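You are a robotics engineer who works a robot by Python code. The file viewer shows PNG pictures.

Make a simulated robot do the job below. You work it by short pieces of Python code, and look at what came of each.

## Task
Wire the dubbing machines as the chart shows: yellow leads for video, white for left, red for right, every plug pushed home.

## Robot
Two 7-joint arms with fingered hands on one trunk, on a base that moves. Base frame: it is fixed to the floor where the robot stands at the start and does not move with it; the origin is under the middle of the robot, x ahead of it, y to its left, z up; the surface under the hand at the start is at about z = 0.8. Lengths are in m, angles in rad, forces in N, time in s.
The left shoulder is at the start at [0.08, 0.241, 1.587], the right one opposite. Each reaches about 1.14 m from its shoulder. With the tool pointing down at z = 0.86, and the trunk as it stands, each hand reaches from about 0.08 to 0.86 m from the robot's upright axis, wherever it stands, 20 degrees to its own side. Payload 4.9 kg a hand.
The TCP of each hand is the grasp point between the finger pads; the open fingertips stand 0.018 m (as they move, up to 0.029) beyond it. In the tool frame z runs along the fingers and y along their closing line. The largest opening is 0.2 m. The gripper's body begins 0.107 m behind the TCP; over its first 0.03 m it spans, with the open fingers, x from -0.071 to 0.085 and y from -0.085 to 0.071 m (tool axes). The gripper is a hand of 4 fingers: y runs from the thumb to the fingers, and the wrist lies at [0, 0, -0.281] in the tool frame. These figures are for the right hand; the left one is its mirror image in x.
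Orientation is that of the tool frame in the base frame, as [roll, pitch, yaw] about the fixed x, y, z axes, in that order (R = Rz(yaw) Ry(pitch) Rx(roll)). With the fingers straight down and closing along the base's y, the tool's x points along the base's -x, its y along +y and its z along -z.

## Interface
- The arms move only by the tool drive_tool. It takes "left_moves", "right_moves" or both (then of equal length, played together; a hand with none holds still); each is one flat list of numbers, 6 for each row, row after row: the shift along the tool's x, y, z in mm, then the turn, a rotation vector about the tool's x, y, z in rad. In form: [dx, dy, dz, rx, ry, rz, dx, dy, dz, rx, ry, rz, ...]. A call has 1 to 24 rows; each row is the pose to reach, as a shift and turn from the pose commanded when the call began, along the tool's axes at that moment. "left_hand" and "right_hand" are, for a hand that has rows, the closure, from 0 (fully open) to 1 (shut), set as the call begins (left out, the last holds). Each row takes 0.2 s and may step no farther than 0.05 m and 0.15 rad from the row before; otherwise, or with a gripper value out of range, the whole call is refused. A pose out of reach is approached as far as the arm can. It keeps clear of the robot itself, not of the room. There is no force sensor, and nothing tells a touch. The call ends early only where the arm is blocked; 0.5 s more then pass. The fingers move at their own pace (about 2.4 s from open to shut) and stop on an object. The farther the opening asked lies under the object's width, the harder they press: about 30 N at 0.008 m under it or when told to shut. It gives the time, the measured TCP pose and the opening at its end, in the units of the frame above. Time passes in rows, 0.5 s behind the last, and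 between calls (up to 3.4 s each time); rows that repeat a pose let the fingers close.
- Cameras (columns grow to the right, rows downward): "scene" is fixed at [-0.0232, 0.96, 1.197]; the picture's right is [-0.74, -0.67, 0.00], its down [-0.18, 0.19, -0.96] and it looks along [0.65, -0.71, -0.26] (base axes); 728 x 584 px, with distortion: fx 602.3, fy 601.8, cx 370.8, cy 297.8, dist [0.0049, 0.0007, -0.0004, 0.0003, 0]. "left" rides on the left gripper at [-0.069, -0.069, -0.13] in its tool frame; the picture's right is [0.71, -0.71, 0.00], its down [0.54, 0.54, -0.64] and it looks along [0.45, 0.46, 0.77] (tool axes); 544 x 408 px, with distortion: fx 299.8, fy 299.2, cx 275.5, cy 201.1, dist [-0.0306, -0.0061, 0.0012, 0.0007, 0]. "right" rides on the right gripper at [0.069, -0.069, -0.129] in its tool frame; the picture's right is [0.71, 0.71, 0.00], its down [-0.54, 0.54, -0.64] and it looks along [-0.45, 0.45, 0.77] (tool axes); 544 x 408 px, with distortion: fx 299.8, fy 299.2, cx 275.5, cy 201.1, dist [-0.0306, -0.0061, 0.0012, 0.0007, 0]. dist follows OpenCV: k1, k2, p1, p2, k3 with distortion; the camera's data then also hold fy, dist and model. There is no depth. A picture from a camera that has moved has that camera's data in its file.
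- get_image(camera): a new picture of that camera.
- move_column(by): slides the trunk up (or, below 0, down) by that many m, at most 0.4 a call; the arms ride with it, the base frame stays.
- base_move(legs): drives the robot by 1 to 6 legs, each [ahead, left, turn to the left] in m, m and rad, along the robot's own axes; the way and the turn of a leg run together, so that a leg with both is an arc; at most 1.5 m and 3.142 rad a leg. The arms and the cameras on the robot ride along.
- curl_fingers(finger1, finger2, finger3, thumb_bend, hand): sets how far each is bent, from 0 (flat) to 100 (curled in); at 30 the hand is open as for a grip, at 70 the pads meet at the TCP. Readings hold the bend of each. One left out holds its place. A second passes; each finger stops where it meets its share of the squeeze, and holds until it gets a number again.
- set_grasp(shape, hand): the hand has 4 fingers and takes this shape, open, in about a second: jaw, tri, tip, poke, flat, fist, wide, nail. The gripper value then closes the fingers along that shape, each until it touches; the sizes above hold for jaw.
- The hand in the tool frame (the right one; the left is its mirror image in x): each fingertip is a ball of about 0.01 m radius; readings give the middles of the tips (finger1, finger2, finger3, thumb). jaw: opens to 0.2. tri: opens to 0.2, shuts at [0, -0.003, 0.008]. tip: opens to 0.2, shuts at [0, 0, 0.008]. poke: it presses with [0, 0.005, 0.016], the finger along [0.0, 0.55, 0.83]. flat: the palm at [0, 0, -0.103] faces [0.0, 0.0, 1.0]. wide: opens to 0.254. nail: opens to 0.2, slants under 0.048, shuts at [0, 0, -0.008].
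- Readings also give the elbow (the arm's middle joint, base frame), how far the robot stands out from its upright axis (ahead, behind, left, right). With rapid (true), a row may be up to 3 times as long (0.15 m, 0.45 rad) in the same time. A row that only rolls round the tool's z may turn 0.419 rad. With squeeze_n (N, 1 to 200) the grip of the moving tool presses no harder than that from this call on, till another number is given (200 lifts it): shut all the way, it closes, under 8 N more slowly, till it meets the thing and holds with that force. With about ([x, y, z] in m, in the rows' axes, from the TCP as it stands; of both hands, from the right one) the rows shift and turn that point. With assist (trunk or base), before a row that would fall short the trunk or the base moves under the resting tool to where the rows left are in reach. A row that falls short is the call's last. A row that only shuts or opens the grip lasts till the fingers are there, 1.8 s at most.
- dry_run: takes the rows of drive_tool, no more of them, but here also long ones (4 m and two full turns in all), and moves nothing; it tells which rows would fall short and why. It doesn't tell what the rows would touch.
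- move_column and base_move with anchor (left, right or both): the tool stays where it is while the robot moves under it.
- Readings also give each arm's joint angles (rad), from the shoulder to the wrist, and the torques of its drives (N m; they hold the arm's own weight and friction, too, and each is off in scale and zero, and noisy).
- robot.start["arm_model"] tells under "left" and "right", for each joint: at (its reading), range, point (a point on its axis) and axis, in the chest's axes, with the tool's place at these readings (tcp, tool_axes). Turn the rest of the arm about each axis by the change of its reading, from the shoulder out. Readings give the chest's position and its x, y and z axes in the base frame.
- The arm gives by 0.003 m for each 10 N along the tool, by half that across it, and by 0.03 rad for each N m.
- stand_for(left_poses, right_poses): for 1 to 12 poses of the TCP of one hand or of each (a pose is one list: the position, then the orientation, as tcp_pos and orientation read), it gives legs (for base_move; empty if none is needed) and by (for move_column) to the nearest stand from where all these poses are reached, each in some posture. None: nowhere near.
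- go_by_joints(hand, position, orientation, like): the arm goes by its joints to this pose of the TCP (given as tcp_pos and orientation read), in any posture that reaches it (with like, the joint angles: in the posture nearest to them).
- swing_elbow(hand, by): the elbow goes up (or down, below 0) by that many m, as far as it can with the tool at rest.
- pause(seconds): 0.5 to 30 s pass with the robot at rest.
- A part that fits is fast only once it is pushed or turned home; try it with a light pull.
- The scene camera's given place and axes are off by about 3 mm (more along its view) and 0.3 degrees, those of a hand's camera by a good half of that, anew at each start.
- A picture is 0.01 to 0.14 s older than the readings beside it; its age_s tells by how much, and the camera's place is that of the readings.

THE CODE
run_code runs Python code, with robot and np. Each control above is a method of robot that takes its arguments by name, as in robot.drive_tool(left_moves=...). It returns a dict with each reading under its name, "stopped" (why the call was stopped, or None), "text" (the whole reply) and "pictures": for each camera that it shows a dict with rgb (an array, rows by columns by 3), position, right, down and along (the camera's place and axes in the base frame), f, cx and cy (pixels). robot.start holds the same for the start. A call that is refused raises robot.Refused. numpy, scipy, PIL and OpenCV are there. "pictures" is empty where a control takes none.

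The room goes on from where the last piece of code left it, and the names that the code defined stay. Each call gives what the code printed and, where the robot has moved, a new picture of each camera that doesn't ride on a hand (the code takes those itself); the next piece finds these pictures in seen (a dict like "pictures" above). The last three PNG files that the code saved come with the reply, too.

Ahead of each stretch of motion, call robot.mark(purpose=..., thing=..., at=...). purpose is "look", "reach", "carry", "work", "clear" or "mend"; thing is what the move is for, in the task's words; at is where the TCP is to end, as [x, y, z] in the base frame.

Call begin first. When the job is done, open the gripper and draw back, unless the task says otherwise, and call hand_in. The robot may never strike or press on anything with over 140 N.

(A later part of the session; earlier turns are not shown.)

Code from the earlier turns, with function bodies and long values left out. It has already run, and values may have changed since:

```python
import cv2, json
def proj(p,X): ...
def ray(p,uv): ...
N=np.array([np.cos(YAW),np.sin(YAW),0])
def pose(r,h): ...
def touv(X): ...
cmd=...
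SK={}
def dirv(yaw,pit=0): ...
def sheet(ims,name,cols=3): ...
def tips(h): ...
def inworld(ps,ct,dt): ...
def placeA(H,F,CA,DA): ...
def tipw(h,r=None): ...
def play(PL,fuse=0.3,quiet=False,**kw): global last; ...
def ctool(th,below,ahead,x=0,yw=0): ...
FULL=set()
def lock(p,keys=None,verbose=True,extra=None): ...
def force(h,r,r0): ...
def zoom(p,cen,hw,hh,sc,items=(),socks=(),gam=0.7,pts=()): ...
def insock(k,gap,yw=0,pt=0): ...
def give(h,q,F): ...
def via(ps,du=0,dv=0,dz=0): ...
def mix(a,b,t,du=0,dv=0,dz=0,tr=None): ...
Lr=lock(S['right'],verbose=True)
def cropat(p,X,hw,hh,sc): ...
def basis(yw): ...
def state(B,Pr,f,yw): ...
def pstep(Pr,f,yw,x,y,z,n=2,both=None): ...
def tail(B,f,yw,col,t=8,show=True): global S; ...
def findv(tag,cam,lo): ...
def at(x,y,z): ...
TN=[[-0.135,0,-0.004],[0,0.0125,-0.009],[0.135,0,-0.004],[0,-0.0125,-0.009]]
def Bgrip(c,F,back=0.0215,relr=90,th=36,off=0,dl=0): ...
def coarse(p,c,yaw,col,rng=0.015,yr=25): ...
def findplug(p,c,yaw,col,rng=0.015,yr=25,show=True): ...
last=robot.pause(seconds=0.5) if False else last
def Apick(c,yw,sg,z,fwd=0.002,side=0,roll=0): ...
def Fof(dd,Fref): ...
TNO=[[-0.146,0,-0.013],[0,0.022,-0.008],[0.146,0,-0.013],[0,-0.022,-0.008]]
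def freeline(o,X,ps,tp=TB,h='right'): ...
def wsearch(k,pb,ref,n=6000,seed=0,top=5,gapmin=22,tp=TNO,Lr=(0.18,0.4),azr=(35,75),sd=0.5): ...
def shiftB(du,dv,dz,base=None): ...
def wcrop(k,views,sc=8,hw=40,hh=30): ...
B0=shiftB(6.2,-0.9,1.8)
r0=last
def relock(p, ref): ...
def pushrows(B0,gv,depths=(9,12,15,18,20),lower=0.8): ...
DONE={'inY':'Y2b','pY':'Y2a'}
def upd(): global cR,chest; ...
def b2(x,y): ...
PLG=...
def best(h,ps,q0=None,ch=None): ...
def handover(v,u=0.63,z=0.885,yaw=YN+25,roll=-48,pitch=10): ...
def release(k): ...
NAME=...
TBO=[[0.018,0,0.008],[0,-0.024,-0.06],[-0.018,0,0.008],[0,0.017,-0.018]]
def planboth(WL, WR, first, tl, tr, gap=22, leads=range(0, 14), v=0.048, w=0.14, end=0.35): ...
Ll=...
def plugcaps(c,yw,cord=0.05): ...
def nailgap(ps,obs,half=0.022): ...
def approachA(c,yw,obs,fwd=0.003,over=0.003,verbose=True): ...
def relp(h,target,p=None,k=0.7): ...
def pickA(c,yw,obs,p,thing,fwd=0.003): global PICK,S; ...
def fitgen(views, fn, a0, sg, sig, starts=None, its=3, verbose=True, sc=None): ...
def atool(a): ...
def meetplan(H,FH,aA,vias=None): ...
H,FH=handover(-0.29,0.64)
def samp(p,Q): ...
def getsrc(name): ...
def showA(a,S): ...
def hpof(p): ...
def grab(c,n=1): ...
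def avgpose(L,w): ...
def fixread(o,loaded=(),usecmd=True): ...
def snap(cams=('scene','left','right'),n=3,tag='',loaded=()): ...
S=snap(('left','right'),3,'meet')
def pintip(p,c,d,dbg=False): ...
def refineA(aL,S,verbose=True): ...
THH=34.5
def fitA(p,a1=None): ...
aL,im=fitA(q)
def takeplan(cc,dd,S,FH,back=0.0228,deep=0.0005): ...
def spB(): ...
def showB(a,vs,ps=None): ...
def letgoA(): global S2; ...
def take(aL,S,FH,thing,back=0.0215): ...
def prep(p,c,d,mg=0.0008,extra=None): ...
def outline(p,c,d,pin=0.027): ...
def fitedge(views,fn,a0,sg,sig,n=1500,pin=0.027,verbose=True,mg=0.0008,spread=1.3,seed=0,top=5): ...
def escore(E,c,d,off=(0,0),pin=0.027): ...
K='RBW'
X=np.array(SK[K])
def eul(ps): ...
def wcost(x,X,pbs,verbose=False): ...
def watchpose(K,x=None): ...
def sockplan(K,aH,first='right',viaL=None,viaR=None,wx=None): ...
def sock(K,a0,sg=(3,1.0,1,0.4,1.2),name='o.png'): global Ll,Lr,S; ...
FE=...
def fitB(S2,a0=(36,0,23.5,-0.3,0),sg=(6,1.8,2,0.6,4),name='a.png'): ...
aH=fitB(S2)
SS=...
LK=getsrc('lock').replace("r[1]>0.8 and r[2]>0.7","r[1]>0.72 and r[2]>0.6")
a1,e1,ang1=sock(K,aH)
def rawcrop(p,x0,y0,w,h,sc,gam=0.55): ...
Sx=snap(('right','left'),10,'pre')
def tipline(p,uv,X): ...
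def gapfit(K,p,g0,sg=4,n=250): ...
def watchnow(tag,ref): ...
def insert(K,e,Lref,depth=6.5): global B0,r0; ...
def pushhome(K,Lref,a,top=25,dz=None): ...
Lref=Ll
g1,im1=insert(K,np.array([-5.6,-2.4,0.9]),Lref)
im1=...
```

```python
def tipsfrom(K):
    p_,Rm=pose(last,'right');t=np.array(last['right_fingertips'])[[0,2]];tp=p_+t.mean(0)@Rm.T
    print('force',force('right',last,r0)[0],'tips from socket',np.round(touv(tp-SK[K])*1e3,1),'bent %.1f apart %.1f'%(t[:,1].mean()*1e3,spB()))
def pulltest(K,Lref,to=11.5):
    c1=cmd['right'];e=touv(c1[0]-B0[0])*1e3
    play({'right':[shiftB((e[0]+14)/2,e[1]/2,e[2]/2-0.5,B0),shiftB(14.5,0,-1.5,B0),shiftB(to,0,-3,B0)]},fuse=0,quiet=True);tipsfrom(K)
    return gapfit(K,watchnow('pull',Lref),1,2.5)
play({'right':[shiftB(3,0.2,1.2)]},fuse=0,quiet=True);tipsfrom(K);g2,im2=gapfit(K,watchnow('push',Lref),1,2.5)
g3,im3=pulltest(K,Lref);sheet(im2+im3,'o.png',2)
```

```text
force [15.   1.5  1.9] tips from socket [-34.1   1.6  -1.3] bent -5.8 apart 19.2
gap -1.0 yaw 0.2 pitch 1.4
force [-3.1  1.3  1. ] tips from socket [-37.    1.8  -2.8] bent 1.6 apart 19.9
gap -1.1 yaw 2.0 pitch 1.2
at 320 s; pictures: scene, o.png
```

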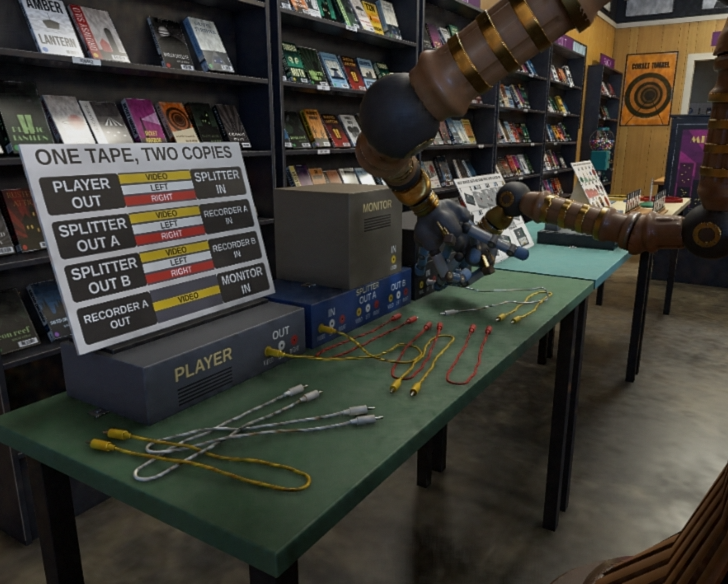

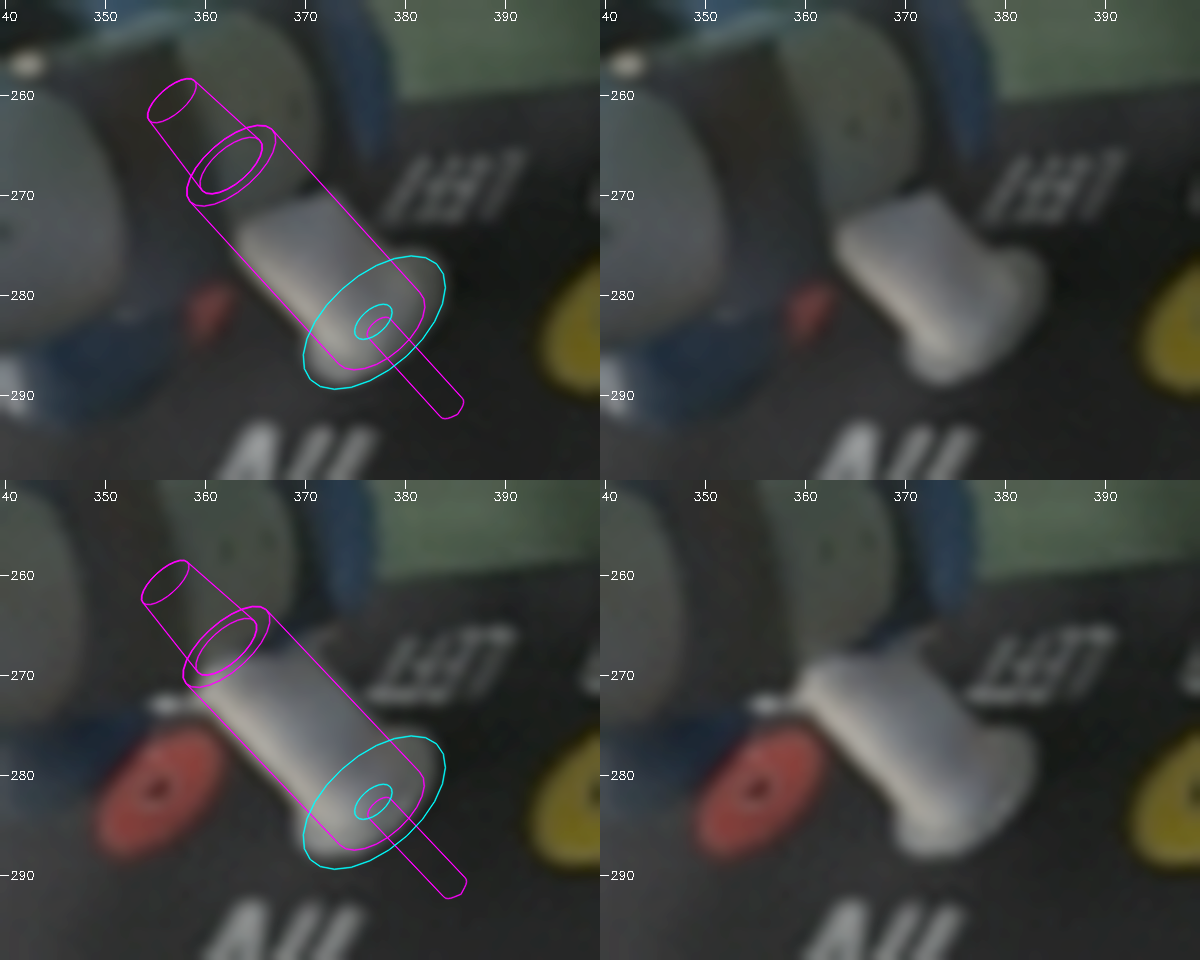

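```python
def hover(c,yw,z=0.062,fwd=0.018,side=0): return Apick(c,yw,1,z,fwd,side)
def nextplan(name,Hv,off=0.17,viaL=None,viaR=None,first='right',hv=None):
    global H,FH
    H,FH=Hv;waitB=Bgrip(H,FH,relr=100,th=THH,off=off);hv=hv or hover(*PLG[name]);c1=cmd['right'];c0=cmd['left']
    WR=[via(c1,du=-0.010,dz=0.016)]+(viaR or [mix(via(c1,du=-0.06,dz=0.06),waitB,0.3)])+[waitB]
    WL=(viaL or [mix(via(c0,du=-0.015),via(hv,dz=0.05,du=-0.03),0.5,tr=0.6)])+[hv]
    return planboth(WL,WR,first,TNO,TBO,gap=20)
def safe(sw,g=8,e=8): return sw[0][0]>g and all(v[0]>e for v in sw[1].values())
def look1(names,col,rng=0.015,yr=25):
    global S,Ll
    S=snap(('left','right'),3,'hover');Ll=lock(S['left'],verbose=True)
    for k in names: print(k,end=' ');PLG[k]=findplug(Ll,*PLG[k],col,rng,yr)
    c=PLG[names[0]][0];sheet([zoom(Ll,c,75,56,5,[(PLG[k][0],dirv(np.radians(PLG[k][1]))) for k in names]),cv2.resize(Ll['rgb'],(747,560))],'a.png',2)
FULL.add(K);DONE[K]='W3a'
PLG['W3b']=findplug(Lref,*PLG['W3b'],'W',0.03,35) if False else PLG['W3b']
PL,sw=nextplan('W3b',handover(-0.265,0.64))
if safe(sw):
    release(K);THING='white lead for Splitter OUT B to Recorder B, second plug'
    robot.mark(purpose='reach',thing=THING,at=[float(x) for x in PL['left'][-1][0]])
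    r=play(PL);look1(['W3b'],'W',0.025,35)
```

```text
rows 11 lead 0 ((21.4, 'f2.7', 'palm', 0), {('left', 'split'): (13.6, 'f3.14', 1), ('left', 'mon'): (14.1, 'f3.14', 2)})
right t 320.9 [67.0, 100.0, 67.0, 84.0] [[18.0, 1.3, 7.8], [0.1, -24.5, -59.7], [-18.1, -0.4, 7.9], [0.6, 17.2, -17.7]]
right t 323.8 pinch uvz [ 0.568  -0.4196  0.9491] err mm [ 0.   0.8 -0.4] rot mrad [4. 0. 1.] q [-0.35 -0.11  1.13  1.81  1.31 -2.   -0.54]
left t 323.8 pinch uvz [ 0.707  -0.2588  0.8514] err mm [-0.5  0.9 -1.2] rot mrad [3. 2. 2.] q [ 0.02  1.13 -1.77  1.3   1.18 -1.28  0.83]
left lock mm [ 0.2 -2.1 -0.7] mrad [ 0.4  0.6 -1.7] [('aW', [0.0, 0.0]), ('aR', [-0.1, 0.1]), ('bY', [0.0, -0.1]), ('bW', [-0.3, 0.0]), ('RBY', [0.1, -0.1])]
W3b coarse [ 0.6956 -0.2747  0.8046] 67 0.88 fine [ 0.6946 -0.2743  0.8046] 67.3 q 0.94 seen 0.99
at 324 s; pictures: scene, a.png
```

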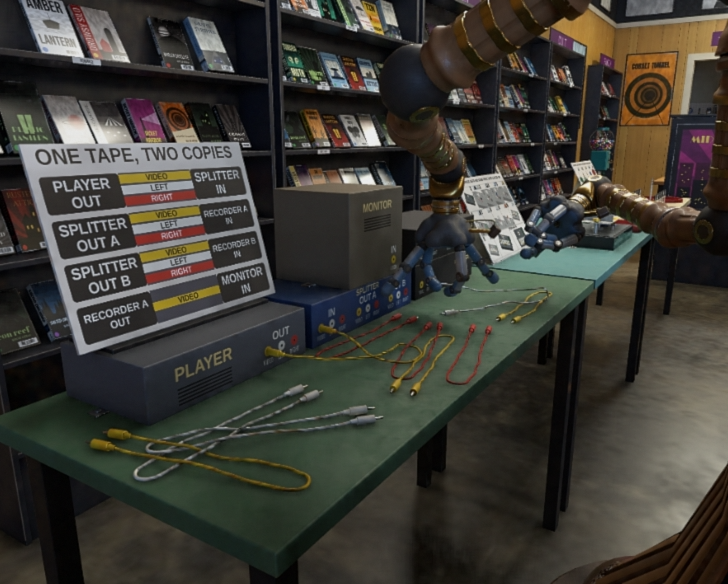

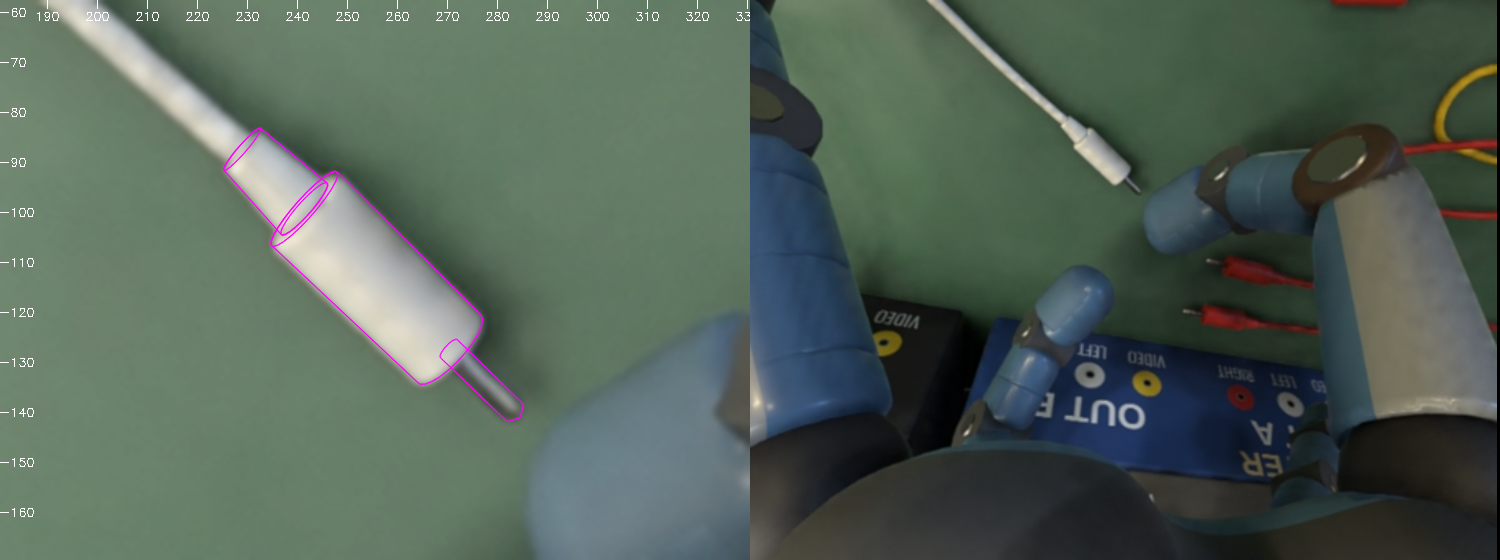

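```python
def fitA(p,a1=None):
    t=np.array(p['read']['left_fingertips'])*1e3;ps=pose(p['read'],'left');a0=np.array([-3,(t[1,1]+t[3,1])/2-1.3,(t[1,2]+t[3,2])/2+7.7,0,0]);sg=(3,1.3,0.35,4,6)
    if a1 is not None: a0=np.array(a1);a0[1]=(a0[1]+(t[1,1]+t[3,1])/2-1.3)/2;sg=(1.0,0.9,0.25,3,4)
    a,vs=fitedge([p],lambda a:inworld(ps,*atool(a)),a0,sg,[0],n=600,top=3,mg=-0.001)
    cd=inworld(ps,*atool(a));return a,zoom(vs[0],cd[0],58,46,6,[cd])
def meetplan(H,FH,aA,vias=None,viaR=None):
    a=placeA(H,FH,*atool(aA));b=Bgrip(H,FH,relr=100,th=THH,off=0.035,back=0.025)
    WL=(vias or [mix(cmd['left'],a,0.45,dz=0.012,tr=0.35)])+[a]
    return planboth(WL,(viaR or [])+[b],'left',TN,TBO,gap=14,w=0.12,v=0.042)
def fetch(name,obs=None,fwd=0.003,vias=None):
    global aL,aM,S
    c,yw=PLG[name];sp=pickA(c,yw,obs,Ll,THING,fwd)
    if not 22<sp<30: print('CHECK PICK');return False
    aL,im=fitA(S['left'])
    if abs(aL[0]+3)>5 or abs(aL[3])>12 or abs(aL[4])>15: sheet([im],'b.png');print('CHECK HOLD');return False
    return meet(im,vias)
def meet(im=None,vias=None):
    global aM,S
    PL,sw=meetplan(H,FH,aL,vias)
    if not safe(sw,3,5): print('CHECK PATH');return False
    robot.mark(purpose='carry',thing=THING+', to the right hand',at=[float(x) for x in PL['left'][-1][0]])
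    r=play(PL,quiet=True);tips('left')
    if r['stopped']: return False
    S=snap(('left','right'),3,'meet');aM,im2=fitA(S['left'],aL);sheet(([im] if im is not None else [])+[im2,showA(aM,S)[1]],'b.png',2);return True
ok=fetch('W3b')
```

```text
end clear {'table': (-5.6, 'f2.14')}
left t 325.2 pinch uvz [ 0.695  -0.2717  0.7936] err mm [-1.2 -1.   0.7] rot mrad [-2.  2.  3.] q [-0.04  1.06 -1.78  1.18  1.15 -1.2   0.78]
tip heights mm f2 11.5 th 10.9
spacing 25.3 t 327.4 [19.0, 74.0, 22.0, 63.0] [[-124.4, -0.4, 3.6], [-0.8, 12.0, -9.4], [121.5, -0.1, 5.1], [0.6, -13.3, -9.2]]
edge fit [ 0.1 -1.8 -1.3 -1.2 -2. ] scores [102] off [] alts [100, 99, 98]
rows 10 lead 1 ((20.7, 'f2.11', 'f1.14', 9), {})
t 330.0 [20.0, 74.0, 22.0, 63.0] [[-122.1, -0.2, 5.2], [-0.8, 12.0, -9.4], [121.5, -0.1, 5.1], [0.6, -13.3, -9.2]]
edge fit [ 0.2 -1.8 -1.3 -1.3 -2.9] scores [92] off [] alts [91, 91, 91]
at 330 s; pictures: scene, a.png, b.png
```

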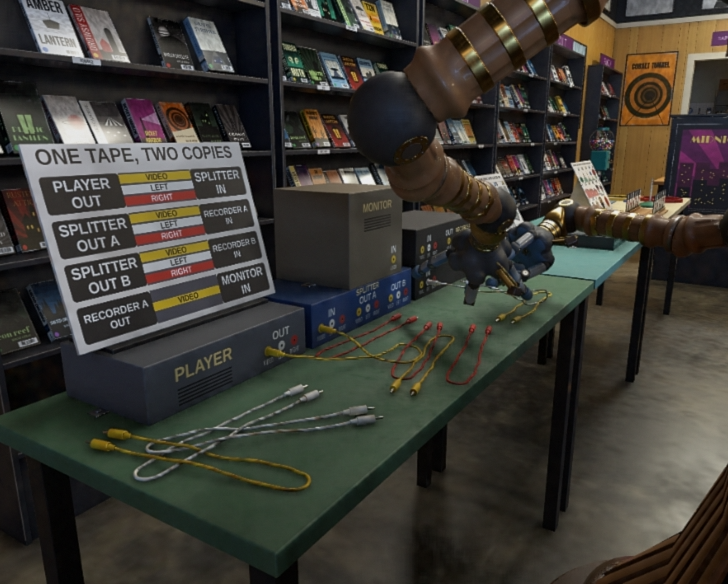

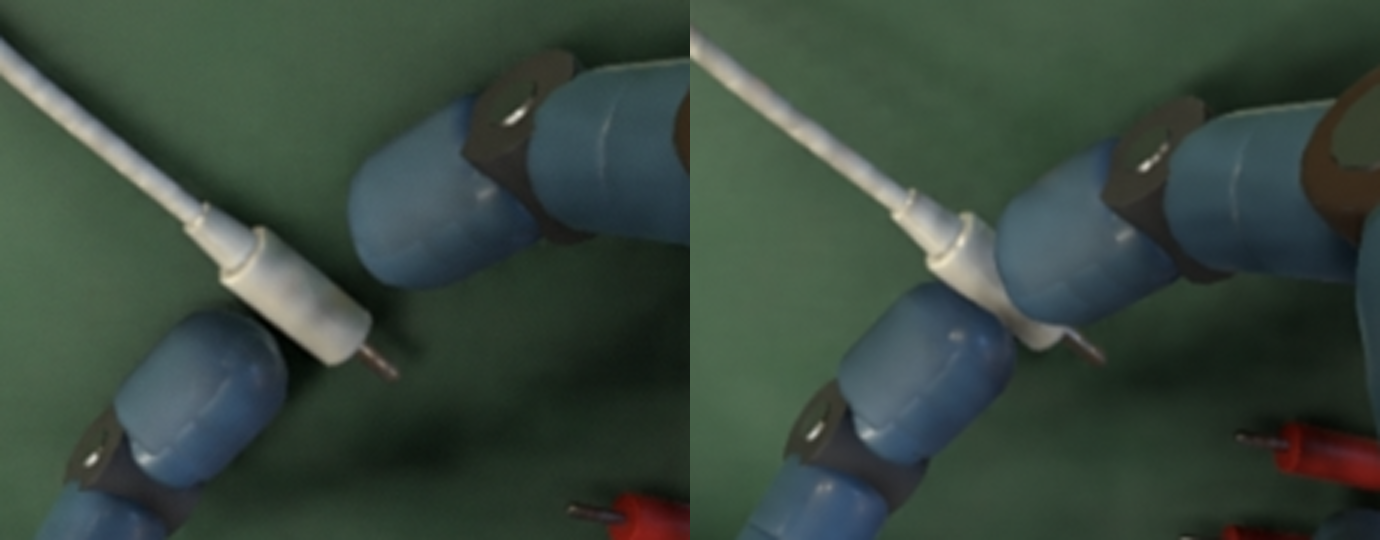

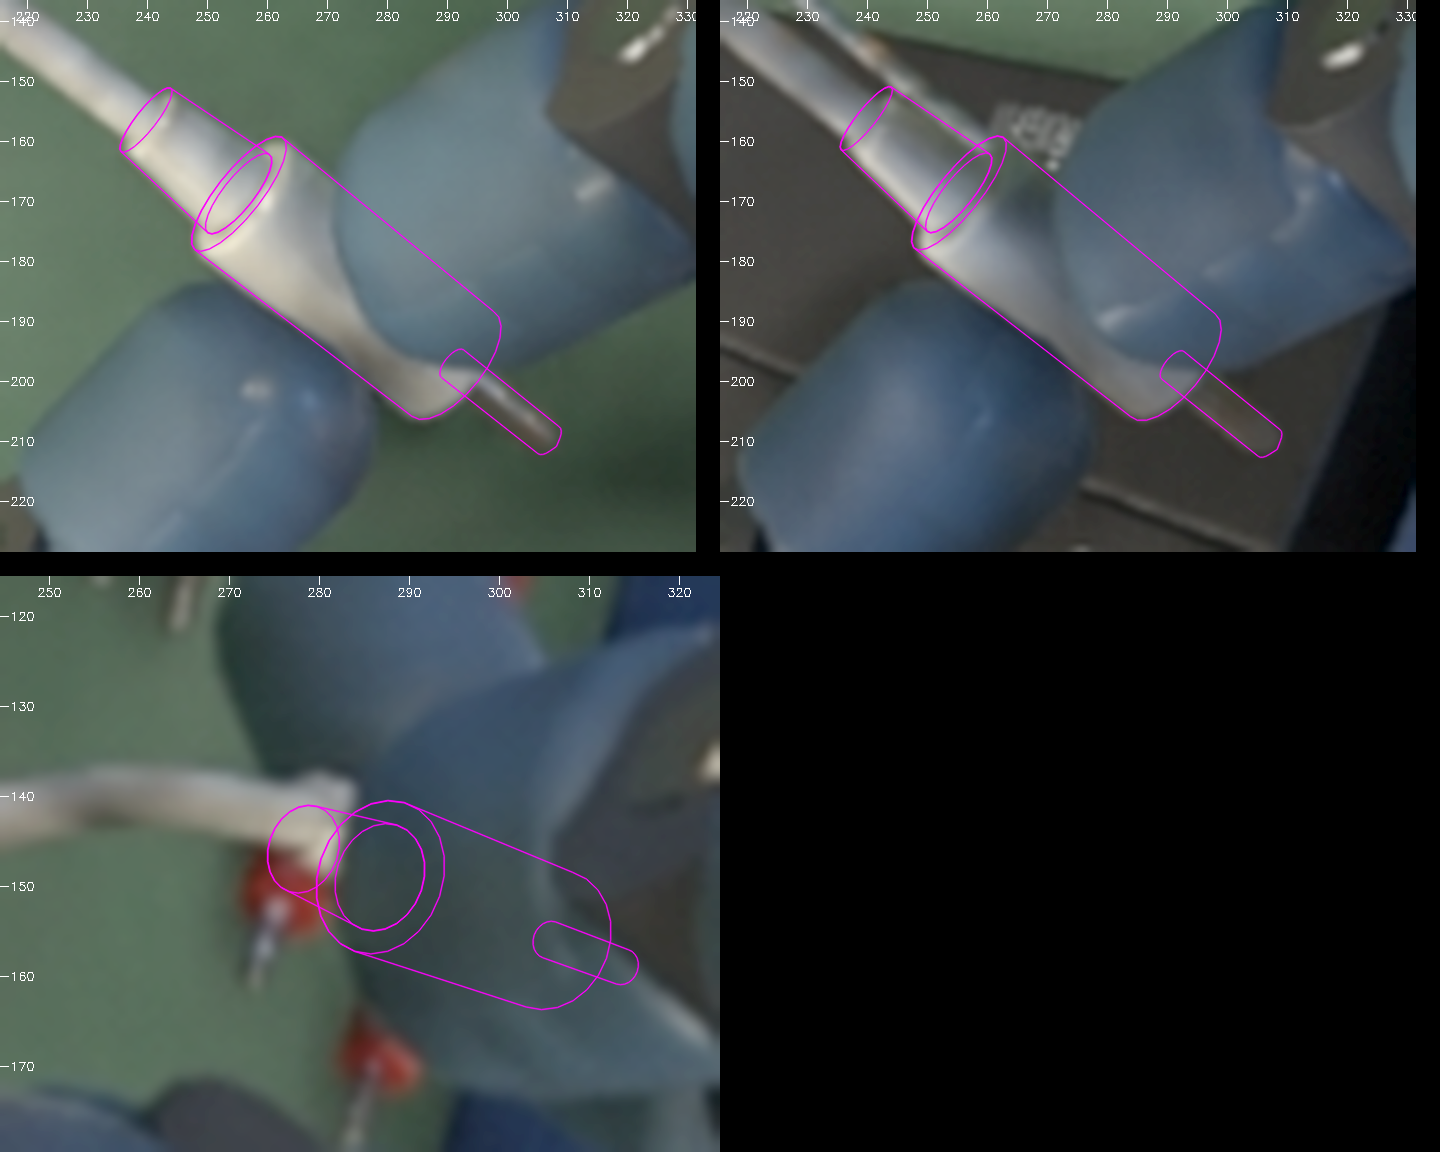

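```python
SS=SS.replace("sh=0.7*","sh=0.4*").replace("c_+sh/0.7","c_+sh/0.4");exec(SS)
def deliver(K_,col,back=0.0218,**k):
    global aH,a1,e1,ang1,K,Lref
    K=K_;aH=take(aM,S,FH,THING,back)
    if aH is None or not(28<aH[0]<47 and abs(aH[4])<9 and abs(aH[1])<4.5): print('CHECK B');return False
    return carry(col,**k)
def carry(col,**k):
    global a1,e1,ang1,Lref
    PL,sw=sockplan(K,aH,**k)
    if not safe(sw): print('CHECK PATH');return False
    robot.mark(purpose='carry',thing=col+' plug, to '+NAME[K],at=[float(x) for x in PL['right'][-1][0]])
    r=play(PL,quiet=True);print('B spacing %.1f'%spB())
    if r['stopped']: return False
    a1,e1,ang1=sock(K,aH);Lref=Ll;return True
ok=deliver('bW','white')
```

```text
3 [(0.5, 'f2.13', 'th.14'), (2.2, 'th.14', 'f1.14'), (4.4, 'f2.14', 'f1.14')]
right t 332.2 [69.0, 100.0, 70.0, 84.0] [[11.2, 0.2, 7.7], [0.1, -24.5, -59.7], [-10.5, 0.3, 7.6], [-0.1, 17.1, -17.7]]
B spacing 21.7
B spacing 21.7
edge fit [35.7  1.5 21.   0.8 -2.6] scores [36, 75] off [[-1.6, 1.2]] alts [106, 105, 104, 88]
rows 10 lead 0 ((24.1, 'f2.10', 'palm', 8), {('left', 'mon'): (16.8, 'f3.14', 9), ('left', 'split'): (16.8, 'f3.14', 9), ('right', 'table'): (24.2, 'f1.14', 9)})
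B spacing 21.7
left lock mm [-0.6 -0.7  0.1] mrad [-0.  -0.6 -1.1] [('bW', [0.1, -0.0]), ('bR', [0.0, 0.2]), ('mon', [-0.2, -0.1])]
right lock mm [-0.1 -1.6  0. ] mrad [-0.1 -0.  -0.4] [('aW', [0.0, -0.1]), ('aR', [-0.1, 0.2])]
edge fit [36.2  1.2 20.6  1.1 -3.3] scores [26, 34] off [[-0.8, -0.2]] alts [58, 57, 57]
pin tip - socket [-6.3 -3.1 -0.1] (shift [-0.3 -0.1  0.2] ) yaw, pitch [-0.6 -0.7]
at 337 s; pictures: scene, a.png, o.png
```

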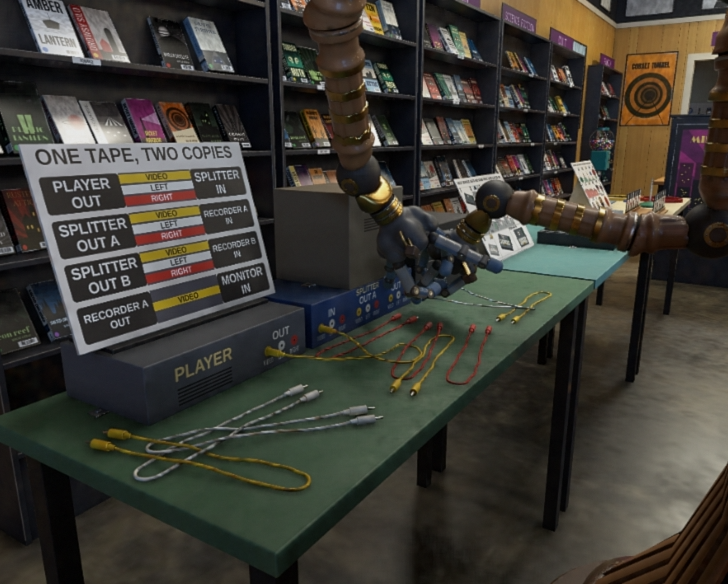

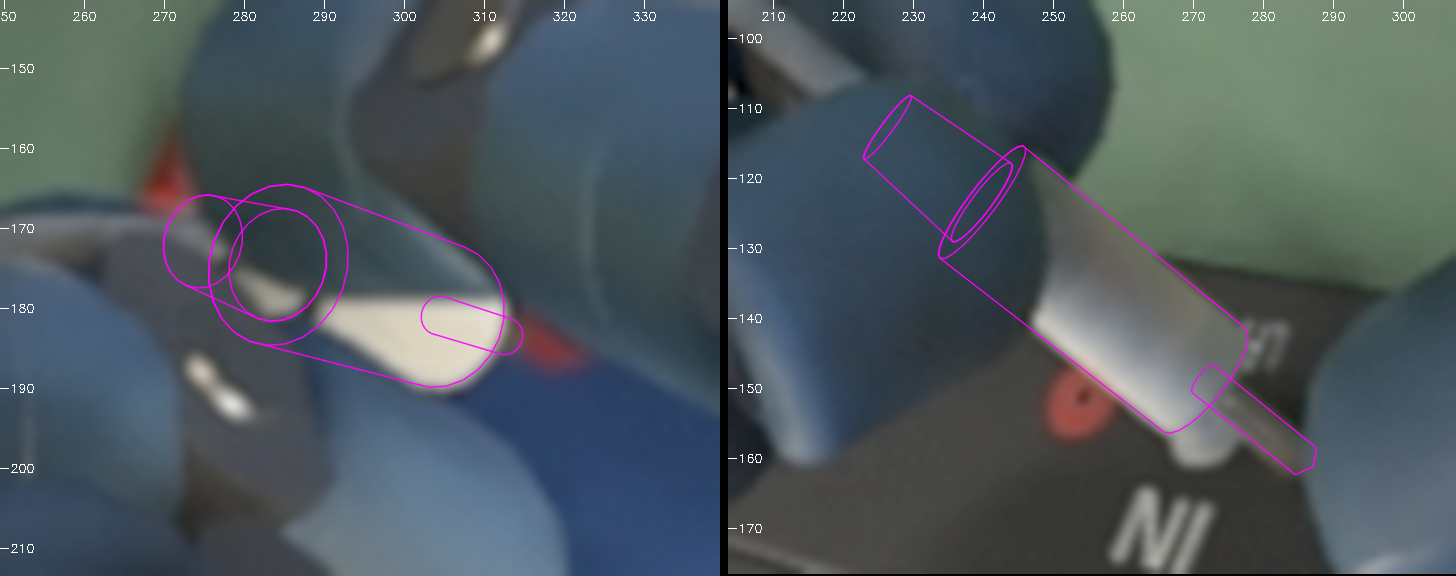

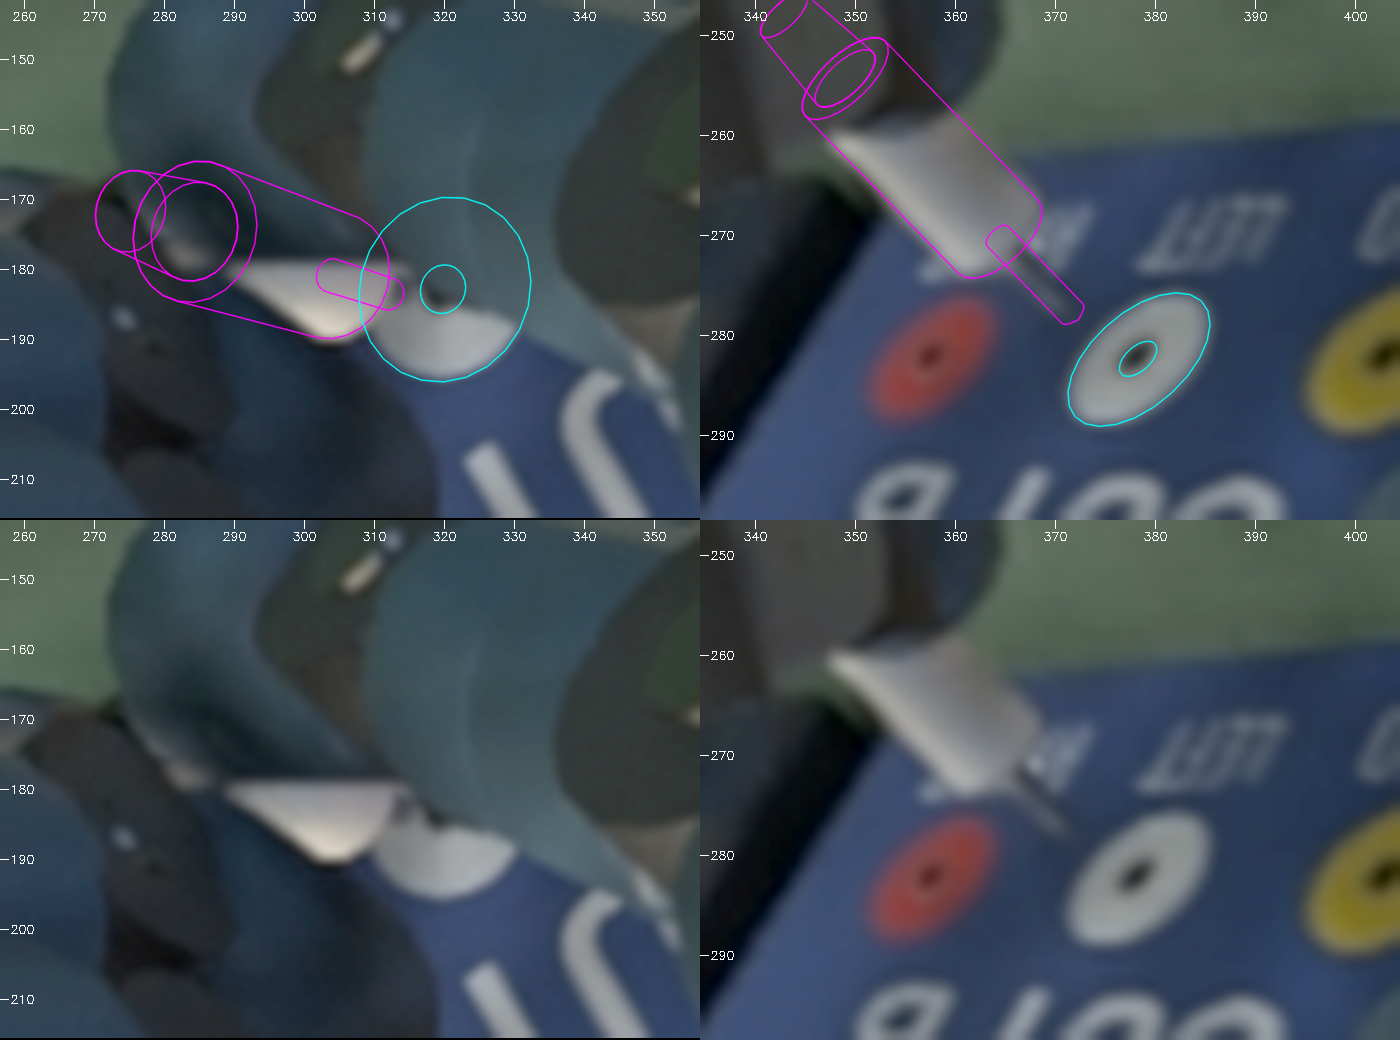

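```python
def pushhome(K,Lref,a,extra=0.8,dz=0):
    gv=touv(give('right',last['right_joint angles'],15*N))*1e3;n0=14+max(0,a[2]-21);top=n0+5-gv[0]+extra;R_=[]
    for dp in list(np.linspace(10,top,5))+[top]:
        t=np.clip((dp-(n0-6))/(top-n0+6),0,1)*1.1;R_.append(shiftB(dp,-gv[1]*t,-gv[2]*t+dz*min(1,3*t),B0))
    play({'right':R_},fuse=0,quiet=True);print('top %.1f give'%top,np.round(gv,1),end=' ');tipsfrom(K)
    return gapfit(K,watchnow('push',Lref),1.0,2.5)
def pulltest(K,Lref,a):
    c1=cmd['right'];e=touv(c1[0]-B0[0])*1e3;n0=14+max(0,a[2]-21)
    play({'right':[shiftB((e[0]+n0)/2,e[1]/2,e[2]/2-0.5,B0),shiftB(n0-1.5,0,-1.2,B0),shiftB(n0-6,0,-3,B0)]},fuse=0,quiet=True);tipsfrom(K)
    return gapfit(K,watchnow('pull',Lref),1,2.5)
def plugin(e):
    g1,ims=insert(K,np.array(e,float),Lref);ok=False
    if g1[0]<11.8:
        g2,im2=pushhome(K,Lref,a1);ims+=im2
        if g2[0]<1.5: g3,im3=pulltest(K,Lref,a1);ims+=im3;ok=g3[0]<1.5
    sheet(ims[0::2]+ims[1::2],'o.png',len(ims)//2);print('HOME' if ok else 'NOT SURE');return ok
ok=plugin([-6.3,-2.8,-0.3])
```

```text
tips tool [[10.4, -2.8, 7.7], [-10.2, -3.6, 8.0]] heights 35.8 35.0 apart 20.6
[ 7.7  0.3 -1. ]
gap 12.4 yaw -0.7 pitch 4.3
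NOT SURE
at 338 s; pictures: scene, o.png
```

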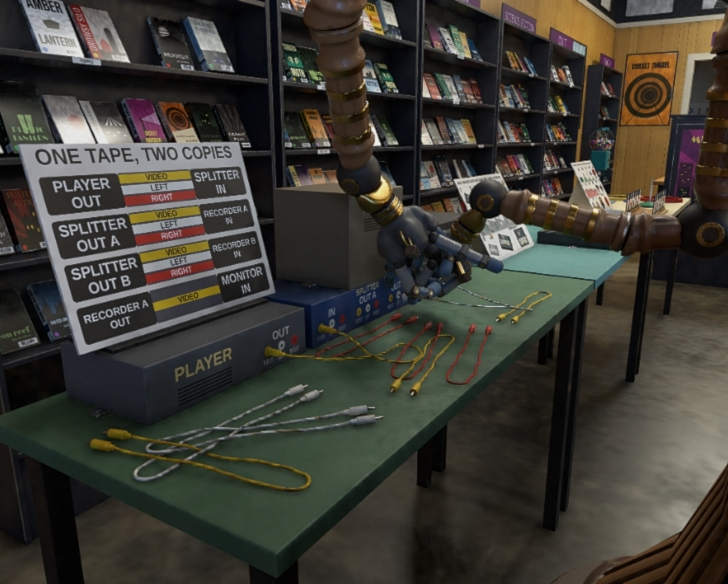

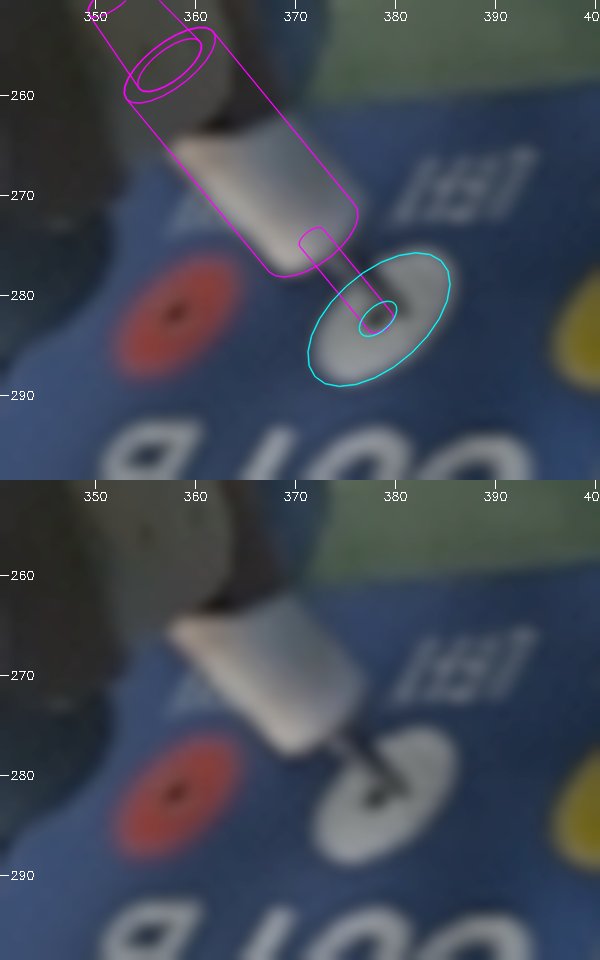

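```python
X=np.array(SK[K]);Sx=snap(('right','left'),8,'miss',loaded=('right',));pw=relock(Sx['left'],Lref);pr_=lock(Sx['right'])
def onface(p,uv,X,g=0.0): dr=ray(p,np.array(uv,float));return touv(p['position']+((X-g*N-p['position'])@N)/(dr@N)*dr-X)*1e3
print(onface(pw,(380.0,281.2),X,0.001),onface(pw,(377.9,282.2),X))
sheet([rawcrop(pr_,298,168,32,28,20),rawcrop(pw,362,266,32,28,20)],'o.png',2)
print(proj(pr_,X),touv(pose(Sx['right']['read'],'right')[0]-cmd['right'][0])*1e3)
```

```text
right lock mm [ 0.  -1.3 -0.1] mrad [-0.2 -0.  -0.4] [('aW', [-0.0, -0.1]), ('aR', [-0.1, 0.1])]
[-1.      3.1075 -0.803 ] [ 0.     -0.7984 -0.2543]
[309.466  183.6306] [-2.3938 -0.4363 -0.2491]
at 338 s; pictures: o.png
```

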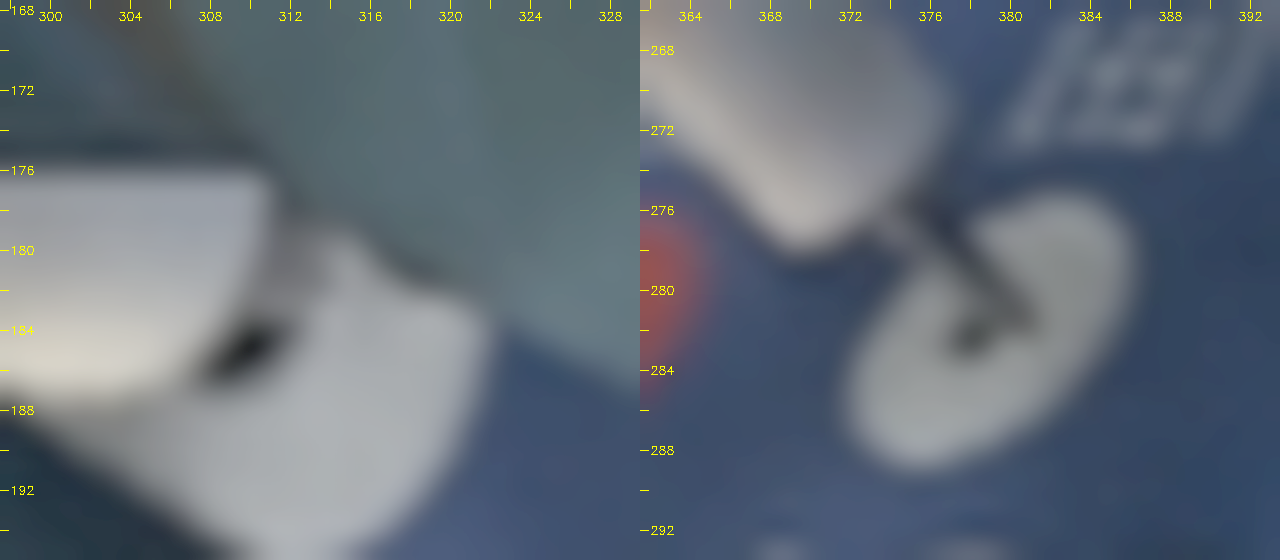

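```python
print(onface(pr_,(311.7,181.3),X,0.0016),onface(pr_,(309.2,183.4),X),onface(Lr,(313,182),X,0.0092),onface(Lr,(319.7,182.6),X))
robot.mark(purpose='mend',thing='plug into '+NAME[K],at=[float(x) for x in B0[0]])
B0=shiftB(0,-1.8,0.3,B0)
play({'right':[shiftB(1.5,0.9,0,B0),shiftB(0.3,0,0,B0)]},fuse=0,quiet=True);tipsfrom(K)
def close2(tag='near'):
    global pr_,pw
    Sx=snap(('right','left'),6,tag);pw=relock(Sx['left'],Lref);pr_=lock(Sx['right']);X=np.array(SK[K]);a=np.round(proj(pr_,X)).astype(int);b=np.round(proj(pw,X)).astype(int)
    sheet([rawcrop(pr_,a[0]-18,a[1]-15,32,28,20),rawcrop(pw,b[0]-18,b[1]-16,32,28,20)],'o.png',2);print(np.round(proj(pr_,X),1),np.round(proj(pw,X),1))
close2()
```

```text
[-1.6     2.7444  0.2179] [ 0.     -0.0872 -0.256 ] [-9.2    -1.148   0.1081] [-0.      0.0354 -0.1654]
force [ 1.   0.2 -0.4] tips from socket [-46.2   1.6   2.2] bent -0.6 apart 21.9
right lock mm [ 0.3 -1.1  0.3] mrad [ 0.1 -0.1 -0.6] [('aW', [-0.0, -0.0]), ('aR', [-0.0, 0.1])]
[311.  182.8] [378.3 282.4]
at 339 s; pictures: scene, o.png
```

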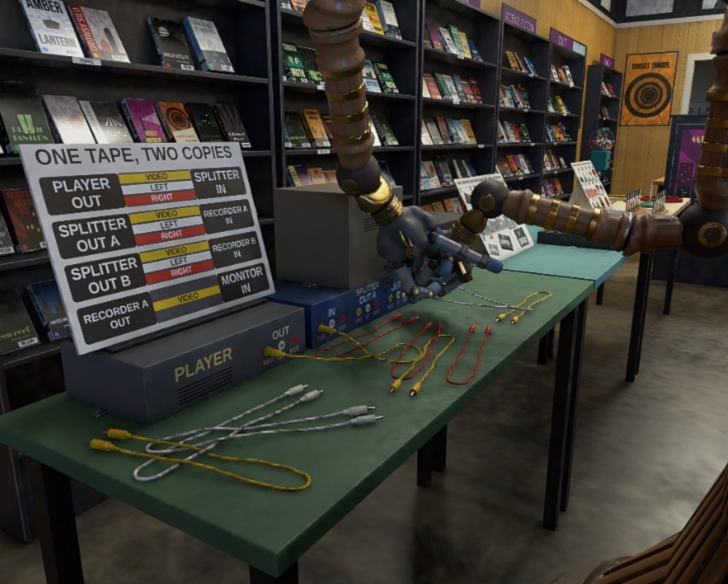

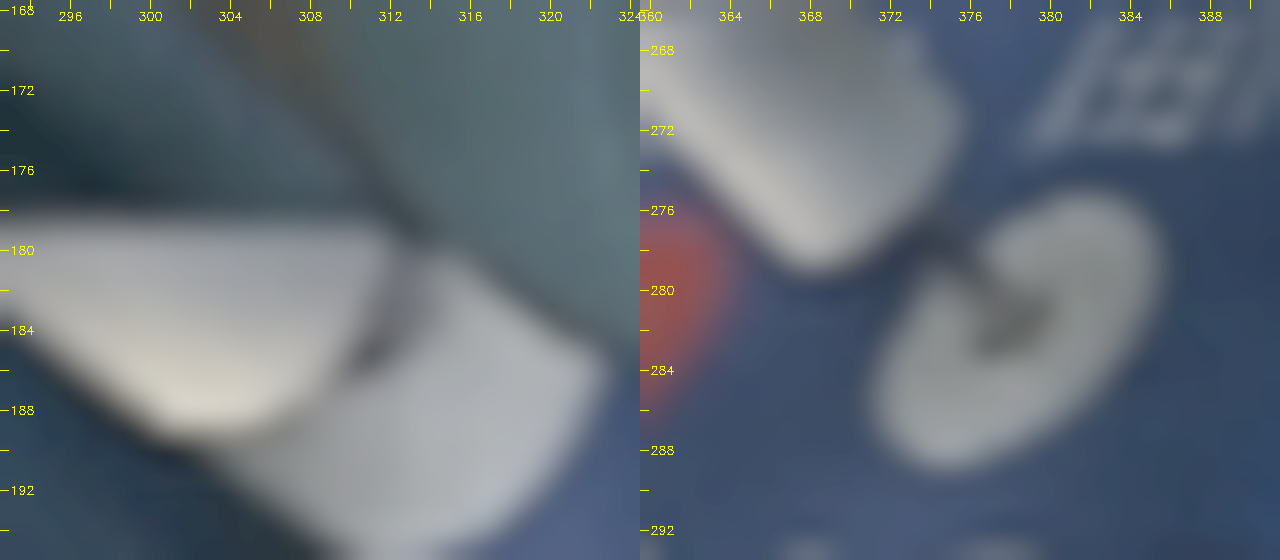

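```python
a1=a1.copy();a1[2]=21
def insert(K,e,Lref,depth=6.5,rows_=(-2.5,0.3,3.3)):
    global B0,r0
    B0=shiftB(-e[0],-e[1],-e[2]);r0=last
    robot.mark(purpose='work',thing='plug into '+NAME[K],at=[float(x) for x in B0[0]+0.014*N])
    play({'right':[shiftB(x,0,0,B0) for x in list(rows_)+[depth]]},fuse=0,quiet=True);tipsfrom(K)
    return gapfit(K,watchnow('in',Lref),10.5,3)
def plugin(e,**k):
    g1,ims=insert(K,np.array(e,float),Lref,**k);ok=False
    if g1[0]<11.8:
        g2,im2=pushhome(K,Lref,a1);ims+=im2
        if g2[0]<1.5: g3,im3=pulltest(K,Lref,a1);ims+=im3;ok=g3[0]<1.5
    sheet(ims[0::2]+ims[1::2],'o.png',len(ims)//2);print('HOME' if ok else 'NOT SURE');return ok
ok=plugin([-0.7,1.1,0],rows_=(-0.5,2.5),depth=6)
```

```text
force [ 2.2 -0.1  1.6] tips from socket [-41.8  -0.9   2.4] bent -1.7 apart 21.4
gap 9.8 yaw 0.9 pitch 0.1
top 23.2 give [-3.4  0.2 -3.2] force [18.  -0.9  2.9] tips from socket [-31.2  -0.2   3.3] bent -2.9 apart 21.4
gap -2.3 yaw 0.1 pitch 2.7
force [-2.2  1.1  4.1] tips from socket [-32.7   0.7   4. ] bent 6.3 apart 21.2
gap -1.5 yaw 1.5 pitch -1.4
HOME
at 343 s; pictures: scene, o.png
```

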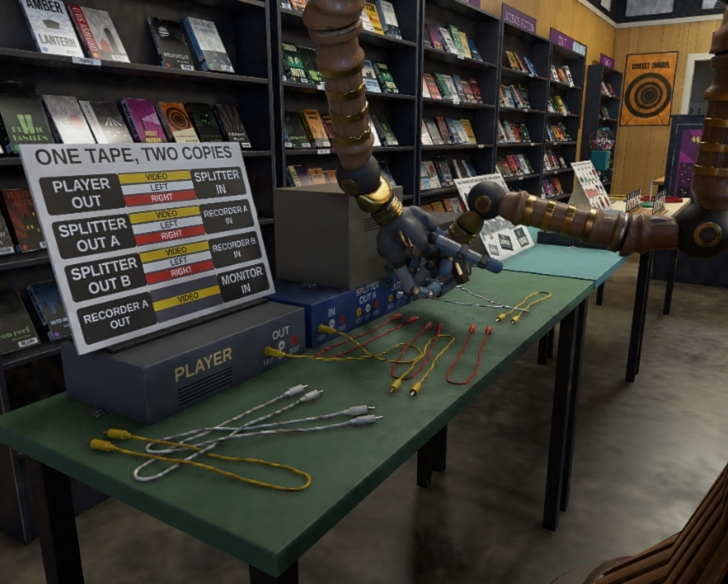

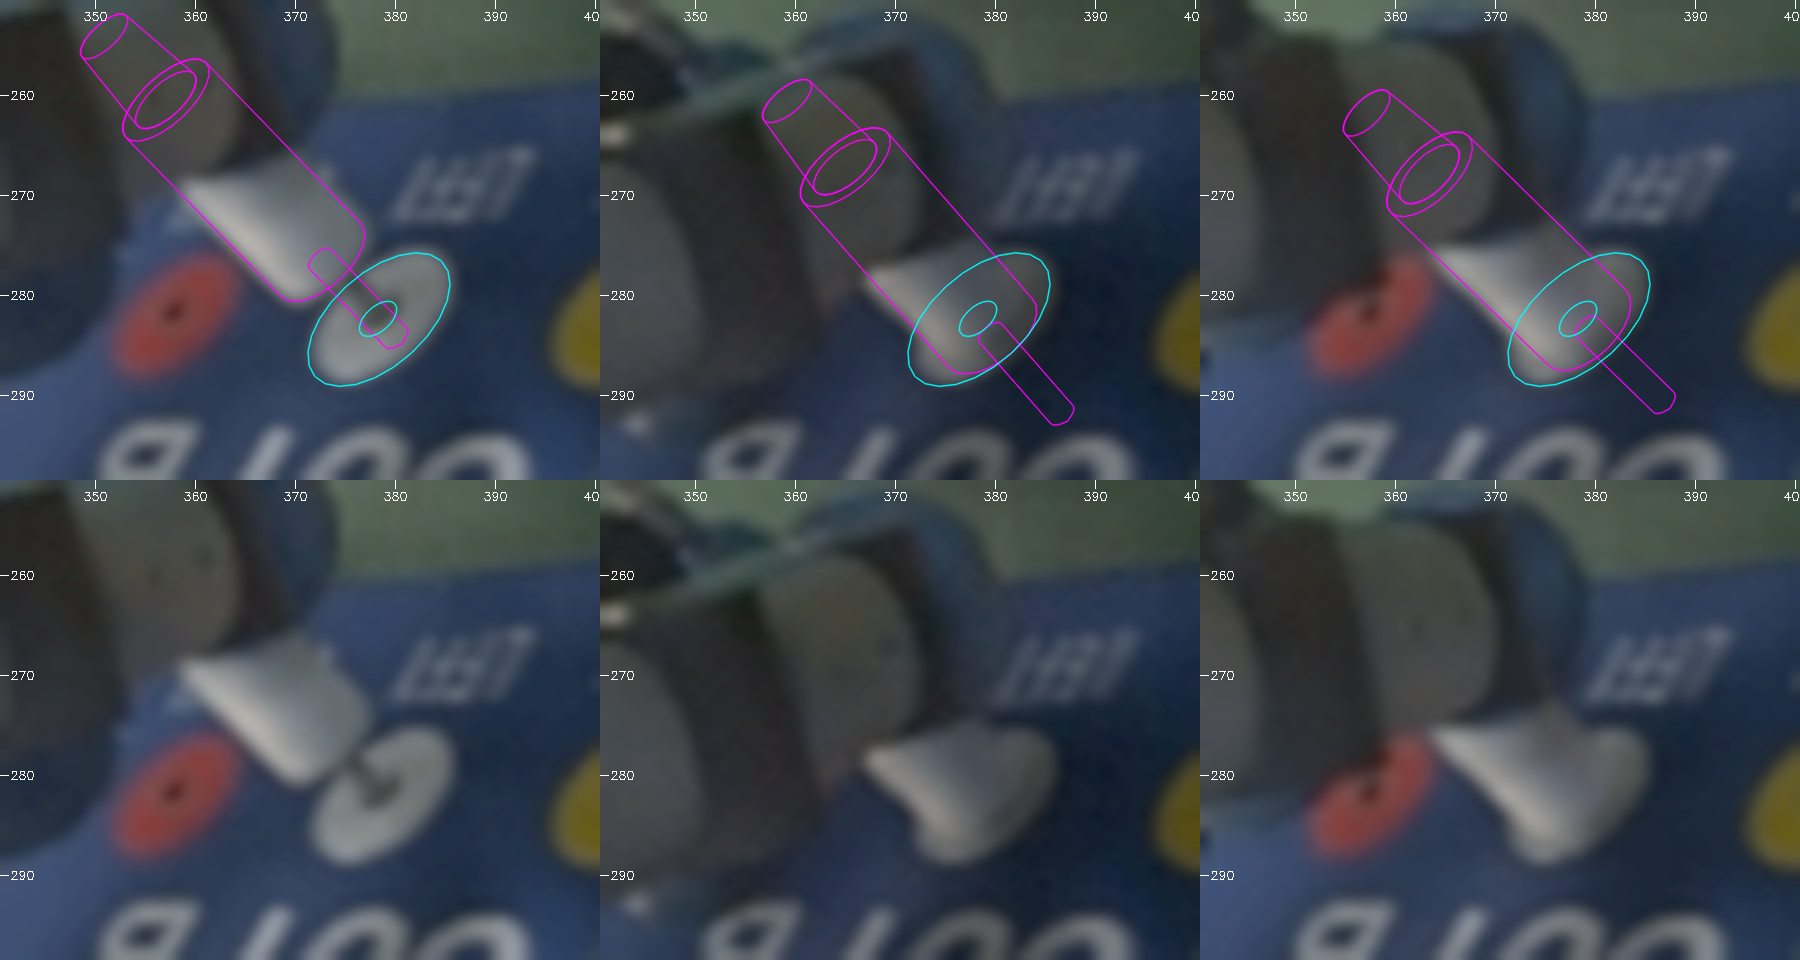

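```python
FULL.add(K);DONE[K]='W3b';CASES={'bW':(S2,Lr,Lref)}
def goto(name,names,col,Hv,thing,rng=0.015,yr=25,**k):
    global THING
    PL,sw=nextplan(name,Hv,**k)
    if not safe(sw): print('CHECK PATH');return
    release(K);THING=thing
    robot.mark(purpose='reach',thing=THING,at=[float(x) for x in PL['left'][-1][0]])
    r=play(PL,quiet=True);look1(names,col,rng,yr)
goto('Y4a',['Y4a','Y4b'],'Y',handover(-0.31,0.63),'yellow lead for Splitter OUT B to Recorder B, first plug',hv=hover(*PLG['Y4a'],z=0.07,fwd=0.03,side=0.008))
```

```text
rows 15 lead 1 ((26.0, 'f2.10', 'cam', 0), {('left', 'split'): (17.3, 'f3.14', 0), ('left', 'mon'): (17.3, 'f3.14', 0)})
right t 345.2 [67.0, 100.0, 67.0, 83.0] [[17.2, 0.6, 7.7], [0.2, -23.9, -60.5], [-17.4, 0.2, 7.9], [0.1, 16.5, -18.1]]
left lock mm [ 0.3 -1.1 -0.1] mrad [ 0.3 -0.1 -2.4] [('aY', [0.0, -0.0]), ('aW', [-0.2, 0.1]), ('aR', [-0.2, 0.0]), ('bY', [0.1, -0.0]), ('RBY', [0.1, 0.0]), ('RBR', [0.0, -0.1])]
Y4a coarse [ 0.5807 -0.3001  0.8046] 100 0.96 fine [ 0.5809 -0.2992  0.8046] 99.3 q 0.97 seen 1.00
Y4b coarse [ 0.5486 -0.2983  0.8046] 106 0.96 fine [ 0.5484 -0.2975  0.8046] 106.8 q 0.97 seen 1.00
at 354 s; pictures: scene, a.png
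```

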